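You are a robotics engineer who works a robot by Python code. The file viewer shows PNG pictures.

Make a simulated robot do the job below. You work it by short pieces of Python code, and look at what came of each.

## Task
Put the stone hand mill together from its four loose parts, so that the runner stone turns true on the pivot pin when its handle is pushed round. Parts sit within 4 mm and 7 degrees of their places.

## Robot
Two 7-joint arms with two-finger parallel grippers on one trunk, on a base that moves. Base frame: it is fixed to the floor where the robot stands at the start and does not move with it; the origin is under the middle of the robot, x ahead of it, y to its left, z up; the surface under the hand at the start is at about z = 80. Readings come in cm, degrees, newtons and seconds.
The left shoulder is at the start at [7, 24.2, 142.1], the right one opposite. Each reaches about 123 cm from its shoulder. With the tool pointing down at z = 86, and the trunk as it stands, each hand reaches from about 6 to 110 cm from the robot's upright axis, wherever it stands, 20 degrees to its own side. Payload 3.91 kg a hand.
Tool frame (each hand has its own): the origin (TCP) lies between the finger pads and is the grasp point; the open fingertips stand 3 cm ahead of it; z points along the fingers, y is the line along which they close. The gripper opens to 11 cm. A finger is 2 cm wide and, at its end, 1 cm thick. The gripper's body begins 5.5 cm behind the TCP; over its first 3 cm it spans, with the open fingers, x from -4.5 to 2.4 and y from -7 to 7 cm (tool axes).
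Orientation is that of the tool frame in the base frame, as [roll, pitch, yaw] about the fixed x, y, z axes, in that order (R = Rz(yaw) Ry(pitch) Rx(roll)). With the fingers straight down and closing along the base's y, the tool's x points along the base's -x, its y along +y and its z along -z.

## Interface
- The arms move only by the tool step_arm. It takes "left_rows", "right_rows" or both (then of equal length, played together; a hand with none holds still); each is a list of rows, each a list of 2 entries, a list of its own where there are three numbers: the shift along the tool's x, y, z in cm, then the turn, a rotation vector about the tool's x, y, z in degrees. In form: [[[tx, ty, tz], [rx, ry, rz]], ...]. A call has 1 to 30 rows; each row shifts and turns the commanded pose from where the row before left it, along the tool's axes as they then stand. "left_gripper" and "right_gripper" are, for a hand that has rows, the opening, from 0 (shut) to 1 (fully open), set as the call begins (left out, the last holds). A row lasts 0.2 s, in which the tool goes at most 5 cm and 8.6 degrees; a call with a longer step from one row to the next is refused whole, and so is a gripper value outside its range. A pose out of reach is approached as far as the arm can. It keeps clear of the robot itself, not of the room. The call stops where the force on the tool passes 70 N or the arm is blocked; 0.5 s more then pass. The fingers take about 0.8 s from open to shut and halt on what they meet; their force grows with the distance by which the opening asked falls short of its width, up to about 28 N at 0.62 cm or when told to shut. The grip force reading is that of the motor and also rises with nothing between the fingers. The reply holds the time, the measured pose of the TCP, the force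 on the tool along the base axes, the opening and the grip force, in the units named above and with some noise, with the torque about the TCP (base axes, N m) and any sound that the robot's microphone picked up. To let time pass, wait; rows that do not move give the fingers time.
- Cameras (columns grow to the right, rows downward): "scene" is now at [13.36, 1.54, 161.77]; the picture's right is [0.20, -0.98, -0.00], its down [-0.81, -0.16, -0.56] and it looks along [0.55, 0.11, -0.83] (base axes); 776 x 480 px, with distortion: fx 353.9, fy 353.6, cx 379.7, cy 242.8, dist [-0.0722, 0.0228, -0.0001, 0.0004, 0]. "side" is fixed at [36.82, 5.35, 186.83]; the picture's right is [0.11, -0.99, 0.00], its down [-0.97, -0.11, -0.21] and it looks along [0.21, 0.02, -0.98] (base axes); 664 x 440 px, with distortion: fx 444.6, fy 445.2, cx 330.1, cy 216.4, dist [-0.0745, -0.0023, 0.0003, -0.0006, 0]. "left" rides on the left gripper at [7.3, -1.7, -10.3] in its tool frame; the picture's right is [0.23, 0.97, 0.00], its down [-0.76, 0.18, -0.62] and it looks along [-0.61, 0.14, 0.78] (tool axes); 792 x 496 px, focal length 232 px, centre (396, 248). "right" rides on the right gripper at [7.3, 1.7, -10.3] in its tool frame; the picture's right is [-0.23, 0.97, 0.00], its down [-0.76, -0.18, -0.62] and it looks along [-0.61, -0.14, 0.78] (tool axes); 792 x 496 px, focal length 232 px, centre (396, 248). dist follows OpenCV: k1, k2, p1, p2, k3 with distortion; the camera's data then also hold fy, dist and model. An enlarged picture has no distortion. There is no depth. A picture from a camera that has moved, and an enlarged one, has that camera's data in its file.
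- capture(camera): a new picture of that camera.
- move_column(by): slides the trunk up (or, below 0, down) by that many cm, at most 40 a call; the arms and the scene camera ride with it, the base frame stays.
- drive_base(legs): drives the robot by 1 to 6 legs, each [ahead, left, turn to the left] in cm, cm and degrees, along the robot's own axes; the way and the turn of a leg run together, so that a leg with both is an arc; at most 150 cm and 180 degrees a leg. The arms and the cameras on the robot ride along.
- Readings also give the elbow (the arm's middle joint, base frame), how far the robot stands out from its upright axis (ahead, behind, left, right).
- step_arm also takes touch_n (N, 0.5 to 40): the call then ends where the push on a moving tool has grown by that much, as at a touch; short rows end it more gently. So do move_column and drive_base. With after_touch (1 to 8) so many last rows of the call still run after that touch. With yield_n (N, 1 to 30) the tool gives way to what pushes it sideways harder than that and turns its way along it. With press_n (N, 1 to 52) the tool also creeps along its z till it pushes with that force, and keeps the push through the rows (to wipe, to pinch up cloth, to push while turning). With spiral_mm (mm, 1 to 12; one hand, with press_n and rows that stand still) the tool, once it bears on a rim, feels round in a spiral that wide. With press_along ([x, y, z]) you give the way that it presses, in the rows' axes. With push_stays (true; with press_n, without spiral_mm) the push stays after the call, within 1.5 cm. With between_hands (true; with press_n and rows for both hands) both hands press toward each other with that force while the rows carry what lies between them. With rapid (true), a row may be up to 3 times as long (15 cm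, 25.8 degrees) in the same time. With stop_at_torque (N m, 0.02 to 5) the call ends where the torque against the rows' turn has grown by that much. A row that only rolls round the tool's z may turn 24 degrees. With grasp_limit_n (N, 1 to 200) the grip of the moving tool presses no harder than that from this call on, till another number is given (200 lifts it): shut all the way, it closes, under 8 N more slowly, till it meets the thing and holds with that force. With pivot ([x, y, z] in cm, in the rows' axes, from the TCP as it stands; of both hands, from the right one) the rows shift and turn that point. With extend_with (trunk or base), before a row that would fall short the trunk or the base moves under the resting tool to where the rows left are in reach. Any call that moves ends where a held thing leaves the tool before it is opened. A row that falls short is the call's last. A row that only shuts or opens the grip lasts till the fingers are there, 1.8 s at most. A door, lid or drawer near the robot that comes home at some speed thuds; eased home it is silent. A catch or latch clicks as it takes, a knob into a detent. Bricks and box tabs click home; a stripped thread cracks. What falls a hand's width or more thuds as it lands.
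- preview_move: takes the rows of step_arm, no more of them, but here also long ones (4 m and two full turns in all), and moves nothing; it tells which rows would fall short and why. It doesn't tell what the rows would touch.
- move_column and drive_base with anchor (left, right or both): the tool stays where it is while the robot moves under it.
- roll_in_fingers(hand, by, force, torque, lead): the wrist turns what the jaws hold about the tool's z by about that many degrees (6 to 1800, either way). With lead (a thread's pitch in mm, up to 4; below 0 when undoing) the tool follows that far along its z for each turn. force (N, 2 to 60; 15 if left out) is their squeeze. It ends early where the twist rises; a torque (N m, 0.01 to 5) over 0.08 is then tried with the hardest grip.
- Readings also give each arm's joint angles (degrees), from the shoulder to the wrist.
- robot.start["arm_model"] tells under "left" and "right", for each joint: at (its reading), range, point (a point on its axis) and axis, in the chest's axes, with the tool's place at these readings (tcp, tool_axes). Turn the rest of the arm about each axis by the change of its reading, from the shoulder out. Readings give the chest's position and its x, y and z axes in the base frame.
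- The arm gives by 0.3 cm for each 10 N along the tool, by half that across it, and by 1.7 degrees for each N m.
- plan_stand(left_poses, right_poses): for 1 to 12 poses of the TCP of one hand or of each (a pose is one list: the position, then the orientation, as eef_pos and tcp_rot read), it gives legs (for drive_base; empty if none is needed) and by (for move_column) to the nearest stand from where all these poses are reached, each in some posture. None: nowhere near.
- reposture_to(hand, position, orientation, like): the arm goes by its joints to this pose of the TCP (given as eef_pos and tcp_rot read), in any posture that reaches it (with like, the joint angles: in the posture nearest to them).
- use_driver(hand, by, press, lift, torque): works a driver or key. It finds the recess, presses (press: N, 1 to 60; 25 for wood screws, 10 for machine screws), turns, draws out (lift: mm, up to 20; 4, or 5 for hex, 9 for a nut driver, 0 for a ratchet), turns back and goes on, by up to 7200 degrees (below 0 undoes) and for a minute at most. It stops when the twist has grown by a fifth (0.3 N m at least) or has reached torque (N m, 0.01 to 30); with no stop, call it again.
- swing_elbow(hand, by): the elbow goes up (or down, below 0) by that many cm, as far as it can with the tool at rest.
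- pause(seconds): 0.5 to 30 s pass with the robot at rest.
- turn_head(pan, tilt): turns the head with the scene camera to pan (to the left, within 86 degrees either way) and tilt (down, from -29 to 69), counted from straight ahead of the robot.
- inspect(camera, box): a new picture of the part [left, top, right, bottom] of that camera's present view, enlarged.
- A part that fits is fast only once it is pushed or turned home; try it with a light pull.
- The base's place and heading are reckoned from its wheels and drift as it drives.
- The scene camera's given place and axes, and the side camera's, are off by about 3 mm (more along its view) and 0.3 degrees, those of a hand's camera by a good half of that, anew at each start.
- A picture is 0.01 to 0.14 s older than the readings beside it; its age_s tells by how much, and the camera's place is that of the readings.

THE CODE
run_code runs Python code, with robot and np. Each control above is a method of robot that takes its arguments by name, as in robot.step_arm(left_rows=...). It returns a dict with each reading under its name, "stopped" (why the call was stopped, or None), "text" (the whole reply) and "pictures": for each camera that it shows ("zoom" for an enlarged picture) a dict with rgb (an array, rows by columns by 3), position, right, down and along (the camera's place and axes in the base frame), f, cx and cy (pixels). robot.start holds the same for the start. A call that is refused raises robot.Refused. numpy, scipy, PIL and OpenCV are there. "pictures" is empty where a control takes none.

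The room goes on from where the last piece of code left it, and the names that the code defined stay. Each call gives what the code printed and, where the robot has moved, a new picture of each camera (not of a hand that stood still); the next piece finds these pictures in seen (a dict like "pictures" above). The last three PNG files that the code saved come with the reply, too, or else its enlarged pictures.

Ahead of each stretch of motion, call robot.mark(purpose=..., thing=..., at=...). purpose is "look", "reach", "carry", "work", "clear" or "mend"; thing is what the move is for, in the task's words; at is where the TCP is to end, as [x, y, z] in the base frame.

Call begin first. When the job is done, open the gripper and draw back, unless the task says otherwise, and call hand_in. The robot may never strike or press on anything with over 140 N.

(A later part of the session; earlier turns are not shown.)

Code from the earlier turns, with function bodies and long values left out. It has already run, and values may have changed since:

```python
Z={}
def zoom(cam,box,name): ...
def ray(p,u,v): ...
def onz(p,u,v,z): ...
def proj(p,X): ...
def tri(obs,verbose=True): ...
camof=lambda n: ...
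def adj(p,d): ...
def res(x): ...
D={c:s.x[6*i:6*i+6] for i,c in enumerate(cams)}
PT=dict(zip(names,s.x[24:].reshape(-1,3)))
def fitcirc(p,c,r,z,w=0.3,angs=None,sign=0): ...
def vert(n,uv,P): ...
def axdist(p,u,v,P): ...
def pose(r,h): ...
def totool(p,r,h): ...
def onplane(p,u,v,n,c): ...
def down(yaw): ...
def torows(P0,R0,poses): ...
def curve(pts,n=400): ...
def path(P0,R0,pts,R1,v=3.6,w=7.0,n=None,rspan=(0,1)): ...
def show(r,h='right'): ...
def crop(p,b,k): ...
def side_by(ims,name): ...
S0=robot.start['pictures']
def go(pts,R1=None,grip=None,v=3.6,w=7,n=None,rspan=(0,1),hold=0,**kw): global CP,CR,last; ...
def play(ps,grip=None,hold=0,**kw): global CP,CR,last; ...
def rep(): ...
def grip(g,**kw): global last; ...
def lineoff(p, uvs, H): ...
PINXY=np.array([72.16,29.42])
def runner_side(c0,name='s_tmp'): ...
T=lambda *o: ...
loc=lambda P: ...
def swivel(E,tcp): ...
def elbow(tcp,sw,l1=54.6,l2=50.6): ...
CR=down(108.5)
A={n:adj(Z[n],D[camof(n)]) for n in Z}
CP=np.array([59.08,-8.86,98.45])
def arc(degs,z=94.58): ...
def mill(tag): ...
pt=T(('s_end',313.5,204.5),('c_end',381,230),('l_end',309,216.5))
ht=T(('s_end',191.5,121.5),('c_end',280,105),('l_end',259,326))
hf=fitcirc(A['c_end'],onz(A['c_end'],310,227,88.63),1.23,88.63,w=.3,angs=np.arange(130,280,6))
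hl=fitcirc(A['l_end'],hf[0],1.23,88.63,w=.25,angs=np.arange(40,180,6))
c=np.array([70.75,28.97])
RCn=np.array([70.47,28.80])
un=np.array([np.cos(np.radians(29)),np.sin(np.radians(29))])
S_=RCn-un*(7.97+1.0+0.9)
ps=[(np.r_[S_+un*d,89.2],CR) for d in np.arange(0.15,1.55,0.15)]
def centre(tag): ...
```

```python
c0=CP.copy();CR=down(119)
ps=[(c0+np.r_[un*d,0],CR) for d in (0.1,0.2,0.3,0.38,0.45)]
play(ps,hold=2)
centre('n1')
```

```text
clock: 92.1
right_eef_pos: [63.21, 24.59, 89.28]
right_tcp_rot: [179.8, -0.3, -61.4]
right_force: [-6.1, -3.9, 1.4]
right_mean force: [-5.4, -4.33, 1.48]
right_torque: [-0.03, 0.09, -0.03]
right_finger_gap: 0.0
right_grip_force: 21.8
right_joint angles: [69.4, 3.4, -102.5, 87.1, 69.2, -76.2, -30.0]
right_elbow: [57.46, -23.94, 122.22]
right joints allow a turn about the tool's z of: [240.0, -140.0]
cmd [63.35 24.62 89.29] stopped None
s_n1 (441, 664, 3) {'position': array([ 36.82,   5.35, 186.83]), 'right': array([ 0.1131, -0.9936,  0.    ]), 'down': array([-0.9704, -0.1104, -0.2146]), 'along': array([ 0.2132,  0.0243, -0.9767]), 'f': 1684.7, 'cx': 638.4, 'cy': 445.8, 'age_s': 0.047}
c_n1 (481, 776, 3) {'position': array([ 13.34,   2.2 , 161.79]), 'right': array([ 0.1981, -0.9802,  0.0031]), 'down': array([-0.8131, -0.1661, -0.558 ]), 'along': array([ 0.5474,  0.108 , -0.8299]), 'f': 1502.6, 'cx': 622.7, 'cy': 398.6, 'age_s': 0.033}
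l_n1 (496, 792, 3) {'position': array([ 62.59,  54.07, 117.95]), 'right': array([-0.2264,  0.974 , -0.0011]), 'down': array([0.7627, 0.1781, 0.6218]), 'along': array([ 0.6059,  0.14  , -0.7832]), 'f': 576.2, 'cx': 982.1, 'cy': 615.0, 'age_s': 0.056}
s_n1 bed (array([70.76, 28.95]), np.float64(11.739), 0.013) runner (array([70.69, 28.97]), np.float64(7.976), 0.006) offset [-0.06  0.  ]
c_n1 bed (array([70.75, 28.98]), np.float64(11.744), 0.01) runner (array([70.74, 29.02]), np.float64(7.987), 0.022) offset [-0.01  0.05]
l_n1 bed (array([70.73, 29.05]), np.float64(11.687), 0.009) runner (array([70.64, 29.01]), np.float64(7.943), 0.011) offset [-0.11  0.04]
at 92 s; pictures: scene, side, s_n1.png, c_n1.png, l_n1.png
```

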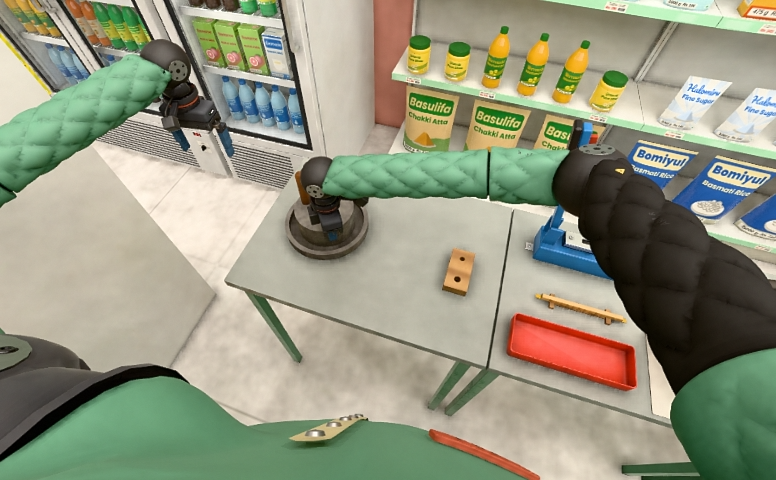

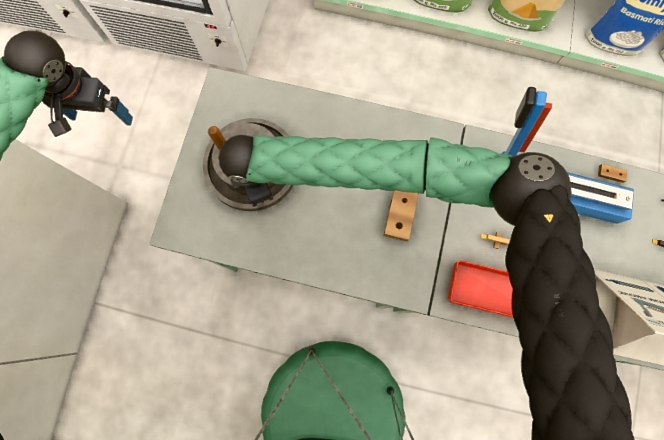

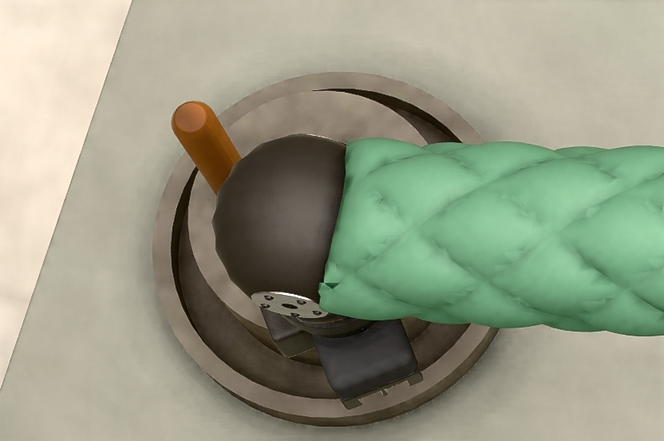

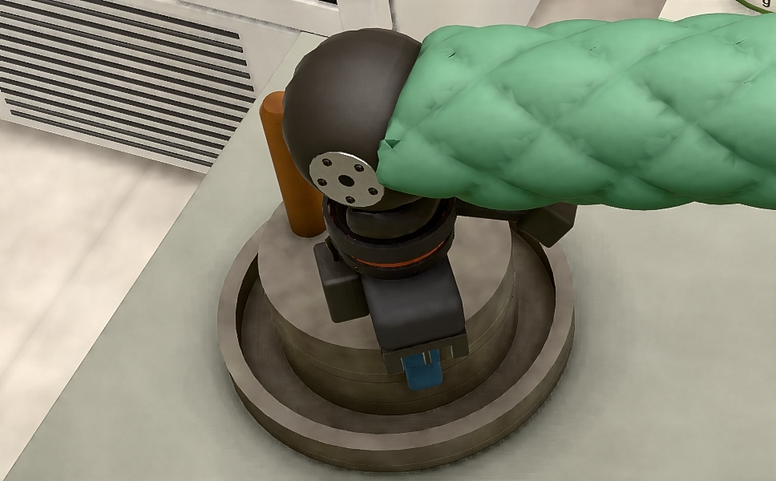

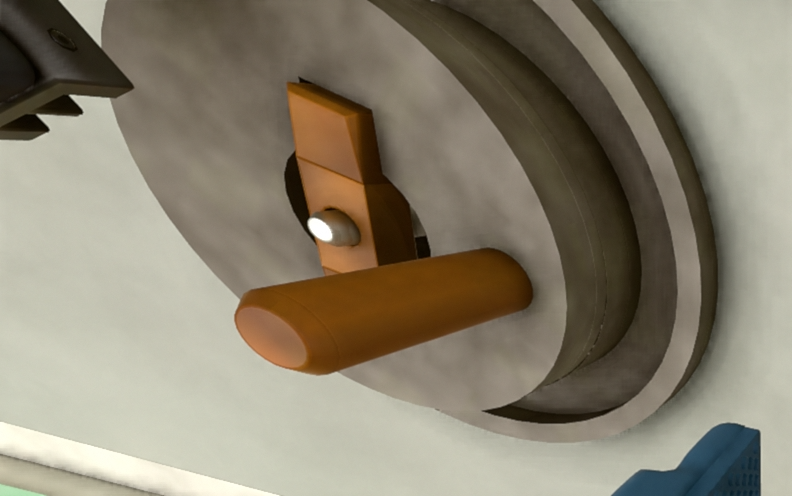

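```python
robot.mark(purpose='clear',thing='runner stone',at=[59,8,108])
b=CP[:2]-un*2.2
ps=path(CP,CR,[[*b,89.6],[*(b-un*.6),96],[60,18,105],[59,8,108]],CR,v=3.4)
k=next(i for i,(p,_) in enumerate(ps) if p[2]>94)+1
play(ps[:k]);play(ps[k:],grip=1.0)
centre('fin')
```

```text
clock: 93.5
right_eef_pos: [60.7, 22.53, 95.56]
right_tcp_rot: [-180.0, -0.3, -60.8]
right_force: [-0.2, -1.1, 0.1]
right_torque: [0.01, 0.0, 0.0]
right_finger_gap: 0.0
right_grip_force: 22.3
right_joint angles: [72.8, 6.7, -100.7, 96.2, 70.6, -79.6, -26.2]
right_elbow: [58.5, -26.86, 125.18]
right joints allow a turn about the tool's z of: [230.0, -140.0]
cmd [60.91 22.38 95.59] stopped None
clock: 95.6
right_eef_pos: [58.72, 8.09, 107.88]
right_tcp_rot: [-179.9, -0.3, -60.8]
right_force: [0.2, -0.3, 0.1]
right_torque: [0.01, -0.02, -0.02]
right_finger_gap: 11.0
right_grip_force: 0.0
right_joint angles: [79.8, 23.2, -96.0, 116.1, 76.4, -85.2, -25.1]
right_elbow: [57.48, -42.33, 132.7]
right joints allow a turn about the tool's z of: [210.0, -140.0]
cmd [ 59.   8. 108.] stopped None
s_fin (441, 664, 3) {'position': array([ 36.82,   5.35, 186.83]), 'right': array([ 0.1131, -0.9936,  0.    ]), 'down': array([-0.9704, -0.1104, -0.2146]), 'along': array([ 0.2132,  0.0243, -0.9767]), 'f': 1684.7, 'cx': 638.4, 'cy': 445.8, 'age_s': 0.041}
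c_fin (481, 776, 3) {'position': array([ 13.44,   2.05, 161.65]), 'right': array([ 0.198 , -0.9802,  0.0021]), 'down': array([-0.8134, -0.1655, -0.5576]), 'along': array([ 0.5469,  0.1087, -0.8301]), 'f': 1502.6, 'cx': 622.7, 'cy': 398.6, 'age_s': 0.028}
l_fin (496, 792, 3) {'position': array([ 62.64,  54.11, 117.89]), 'right': array([-0.2265,  0.974 , -0.0014]), 'down': array([0.7631, 0.1783, 0.6213]), 'along': array([ 0.6054,  0.1397, -0.7836]), 'f': 576.2, 'cx': 982.1, 'cy': 615.0, 'age_s': 0.05}
s_fin bed (array([70.77, 28.94]), np.float64(11.751), 0.011) runner (array([70.69, 28.97]), np.float64(7.974), 0.004) offset [-0.06  0.  ]
c_fin bed (array([70.77, 28.97]), np.float64(11.744), 0.01) runner (array([70.73, 29.  ]), np.float64(7.973), 0.002) offset [-0.02  0.03]
l_fin bed (array([70.74, 29.07]), np.float64(11.666), 0.009) runner (array([70.65, 29.02]), np.float64(7.937), 0.012) offset [-0.1   0.05]
at 96 s; pictures: scene, right, side, s_fin.png, c_fin.png, l_fin.png
```

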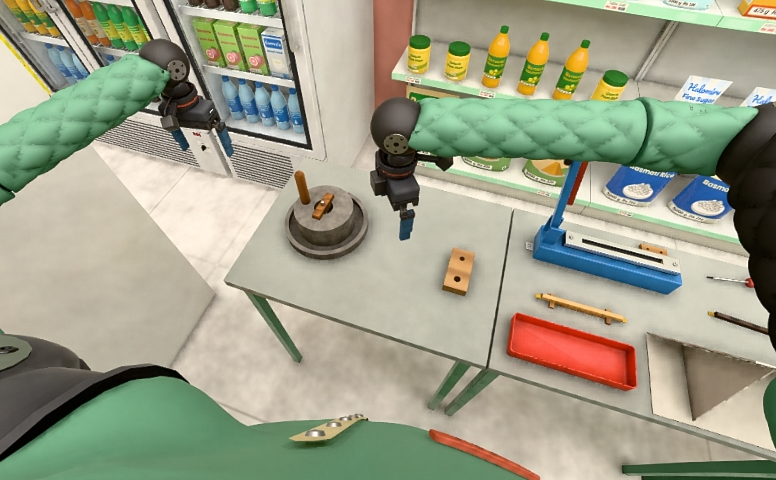

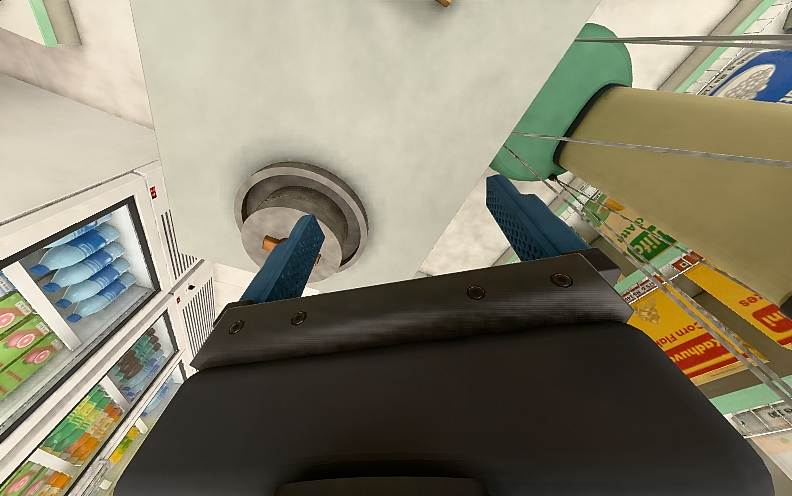

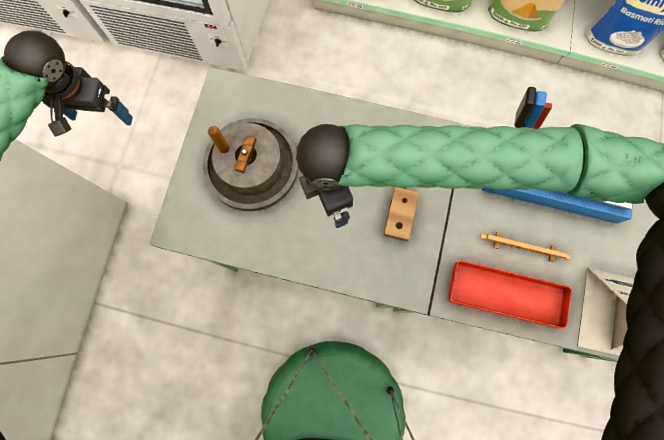

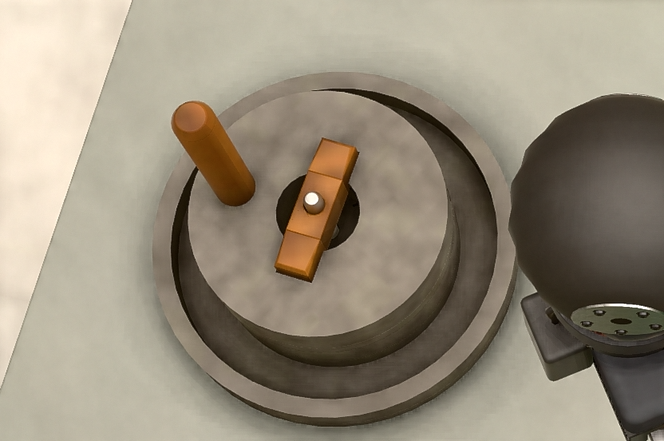

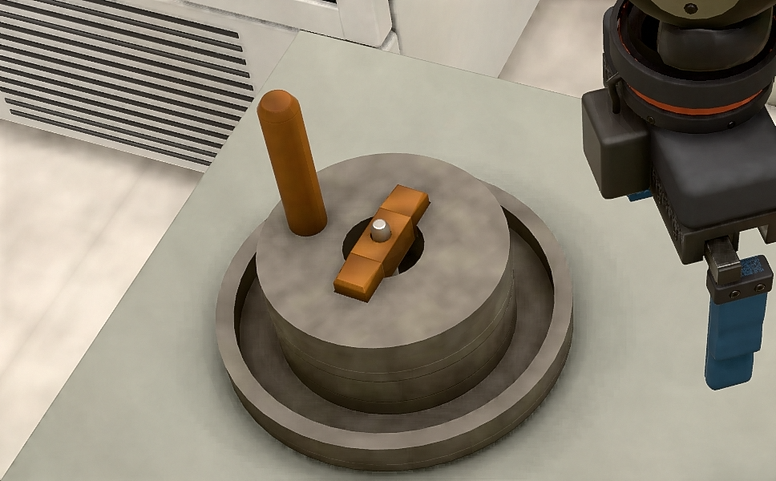

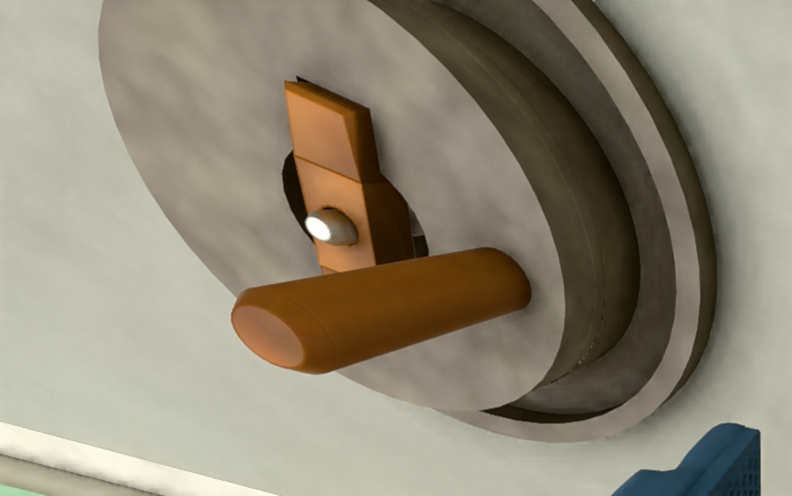

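```python
print('bed axis (70.76, 28.96)')
print('pin top',T(('s_fin',312,199),('c_fin',380,224.5),('l_fin',317.5,228)))
ht=T(('s_fin',189.5,117.5),('c_fin',277.5,100),('l_fin',268,335.5));print('handle top',ht)
hf=fitcirc(A['c_fin'],onz(A['c_fin'],308,223,88.76),1.23,88.76,w=.3,angs=np.arange(130,280,6));print('handle foot',hf,'lean',np.degrees(np.arctan(np.linalg.norm(ht[0][:2]-hf[0])/(ht[0][2]-88.76))).round(1))
j=[T(('s_fin',287,231),('c_fin',349,253.5),('l_fin',364,182.5)),T(('s_fin',322,239),('c_fin',383,263),('l_fin',294.5,155.5)),T(('s_fin',343.5,179.5),('c_fin',411.5,215.5),('l_fin',321,266.5))]
print('rynd corners',j,'centre',(j[0][0]+j[2][0])/2)
```

```text
bed axis (70.76, 28.96)
pin top (array([70.78, 28.97, 90.66]), [0.01, 0.04, 0.03])
handle top (array([71.64, 34.25, 99.38]), [0.05, 0.12, 0.1])
handle foot (array([71.71, 34.29]), np.float64(1.228), 0.008) lean 0.4
rynd corners [(array([68.96, 30.5 , 89.61]), [0.08, 0.08, 0.03]), (array([68.65, 28.26, 89.63]), [0.03, 0.04, 0.04]), (array([72.6 , 27.54, 89.69]), [0.06, 0.09, 0.06])] centre [70.78 29.02 89.65]
at 96 s; pictures: none, as the robot has not moved
```

Request:
hand_in()

```text
Handed in.
```

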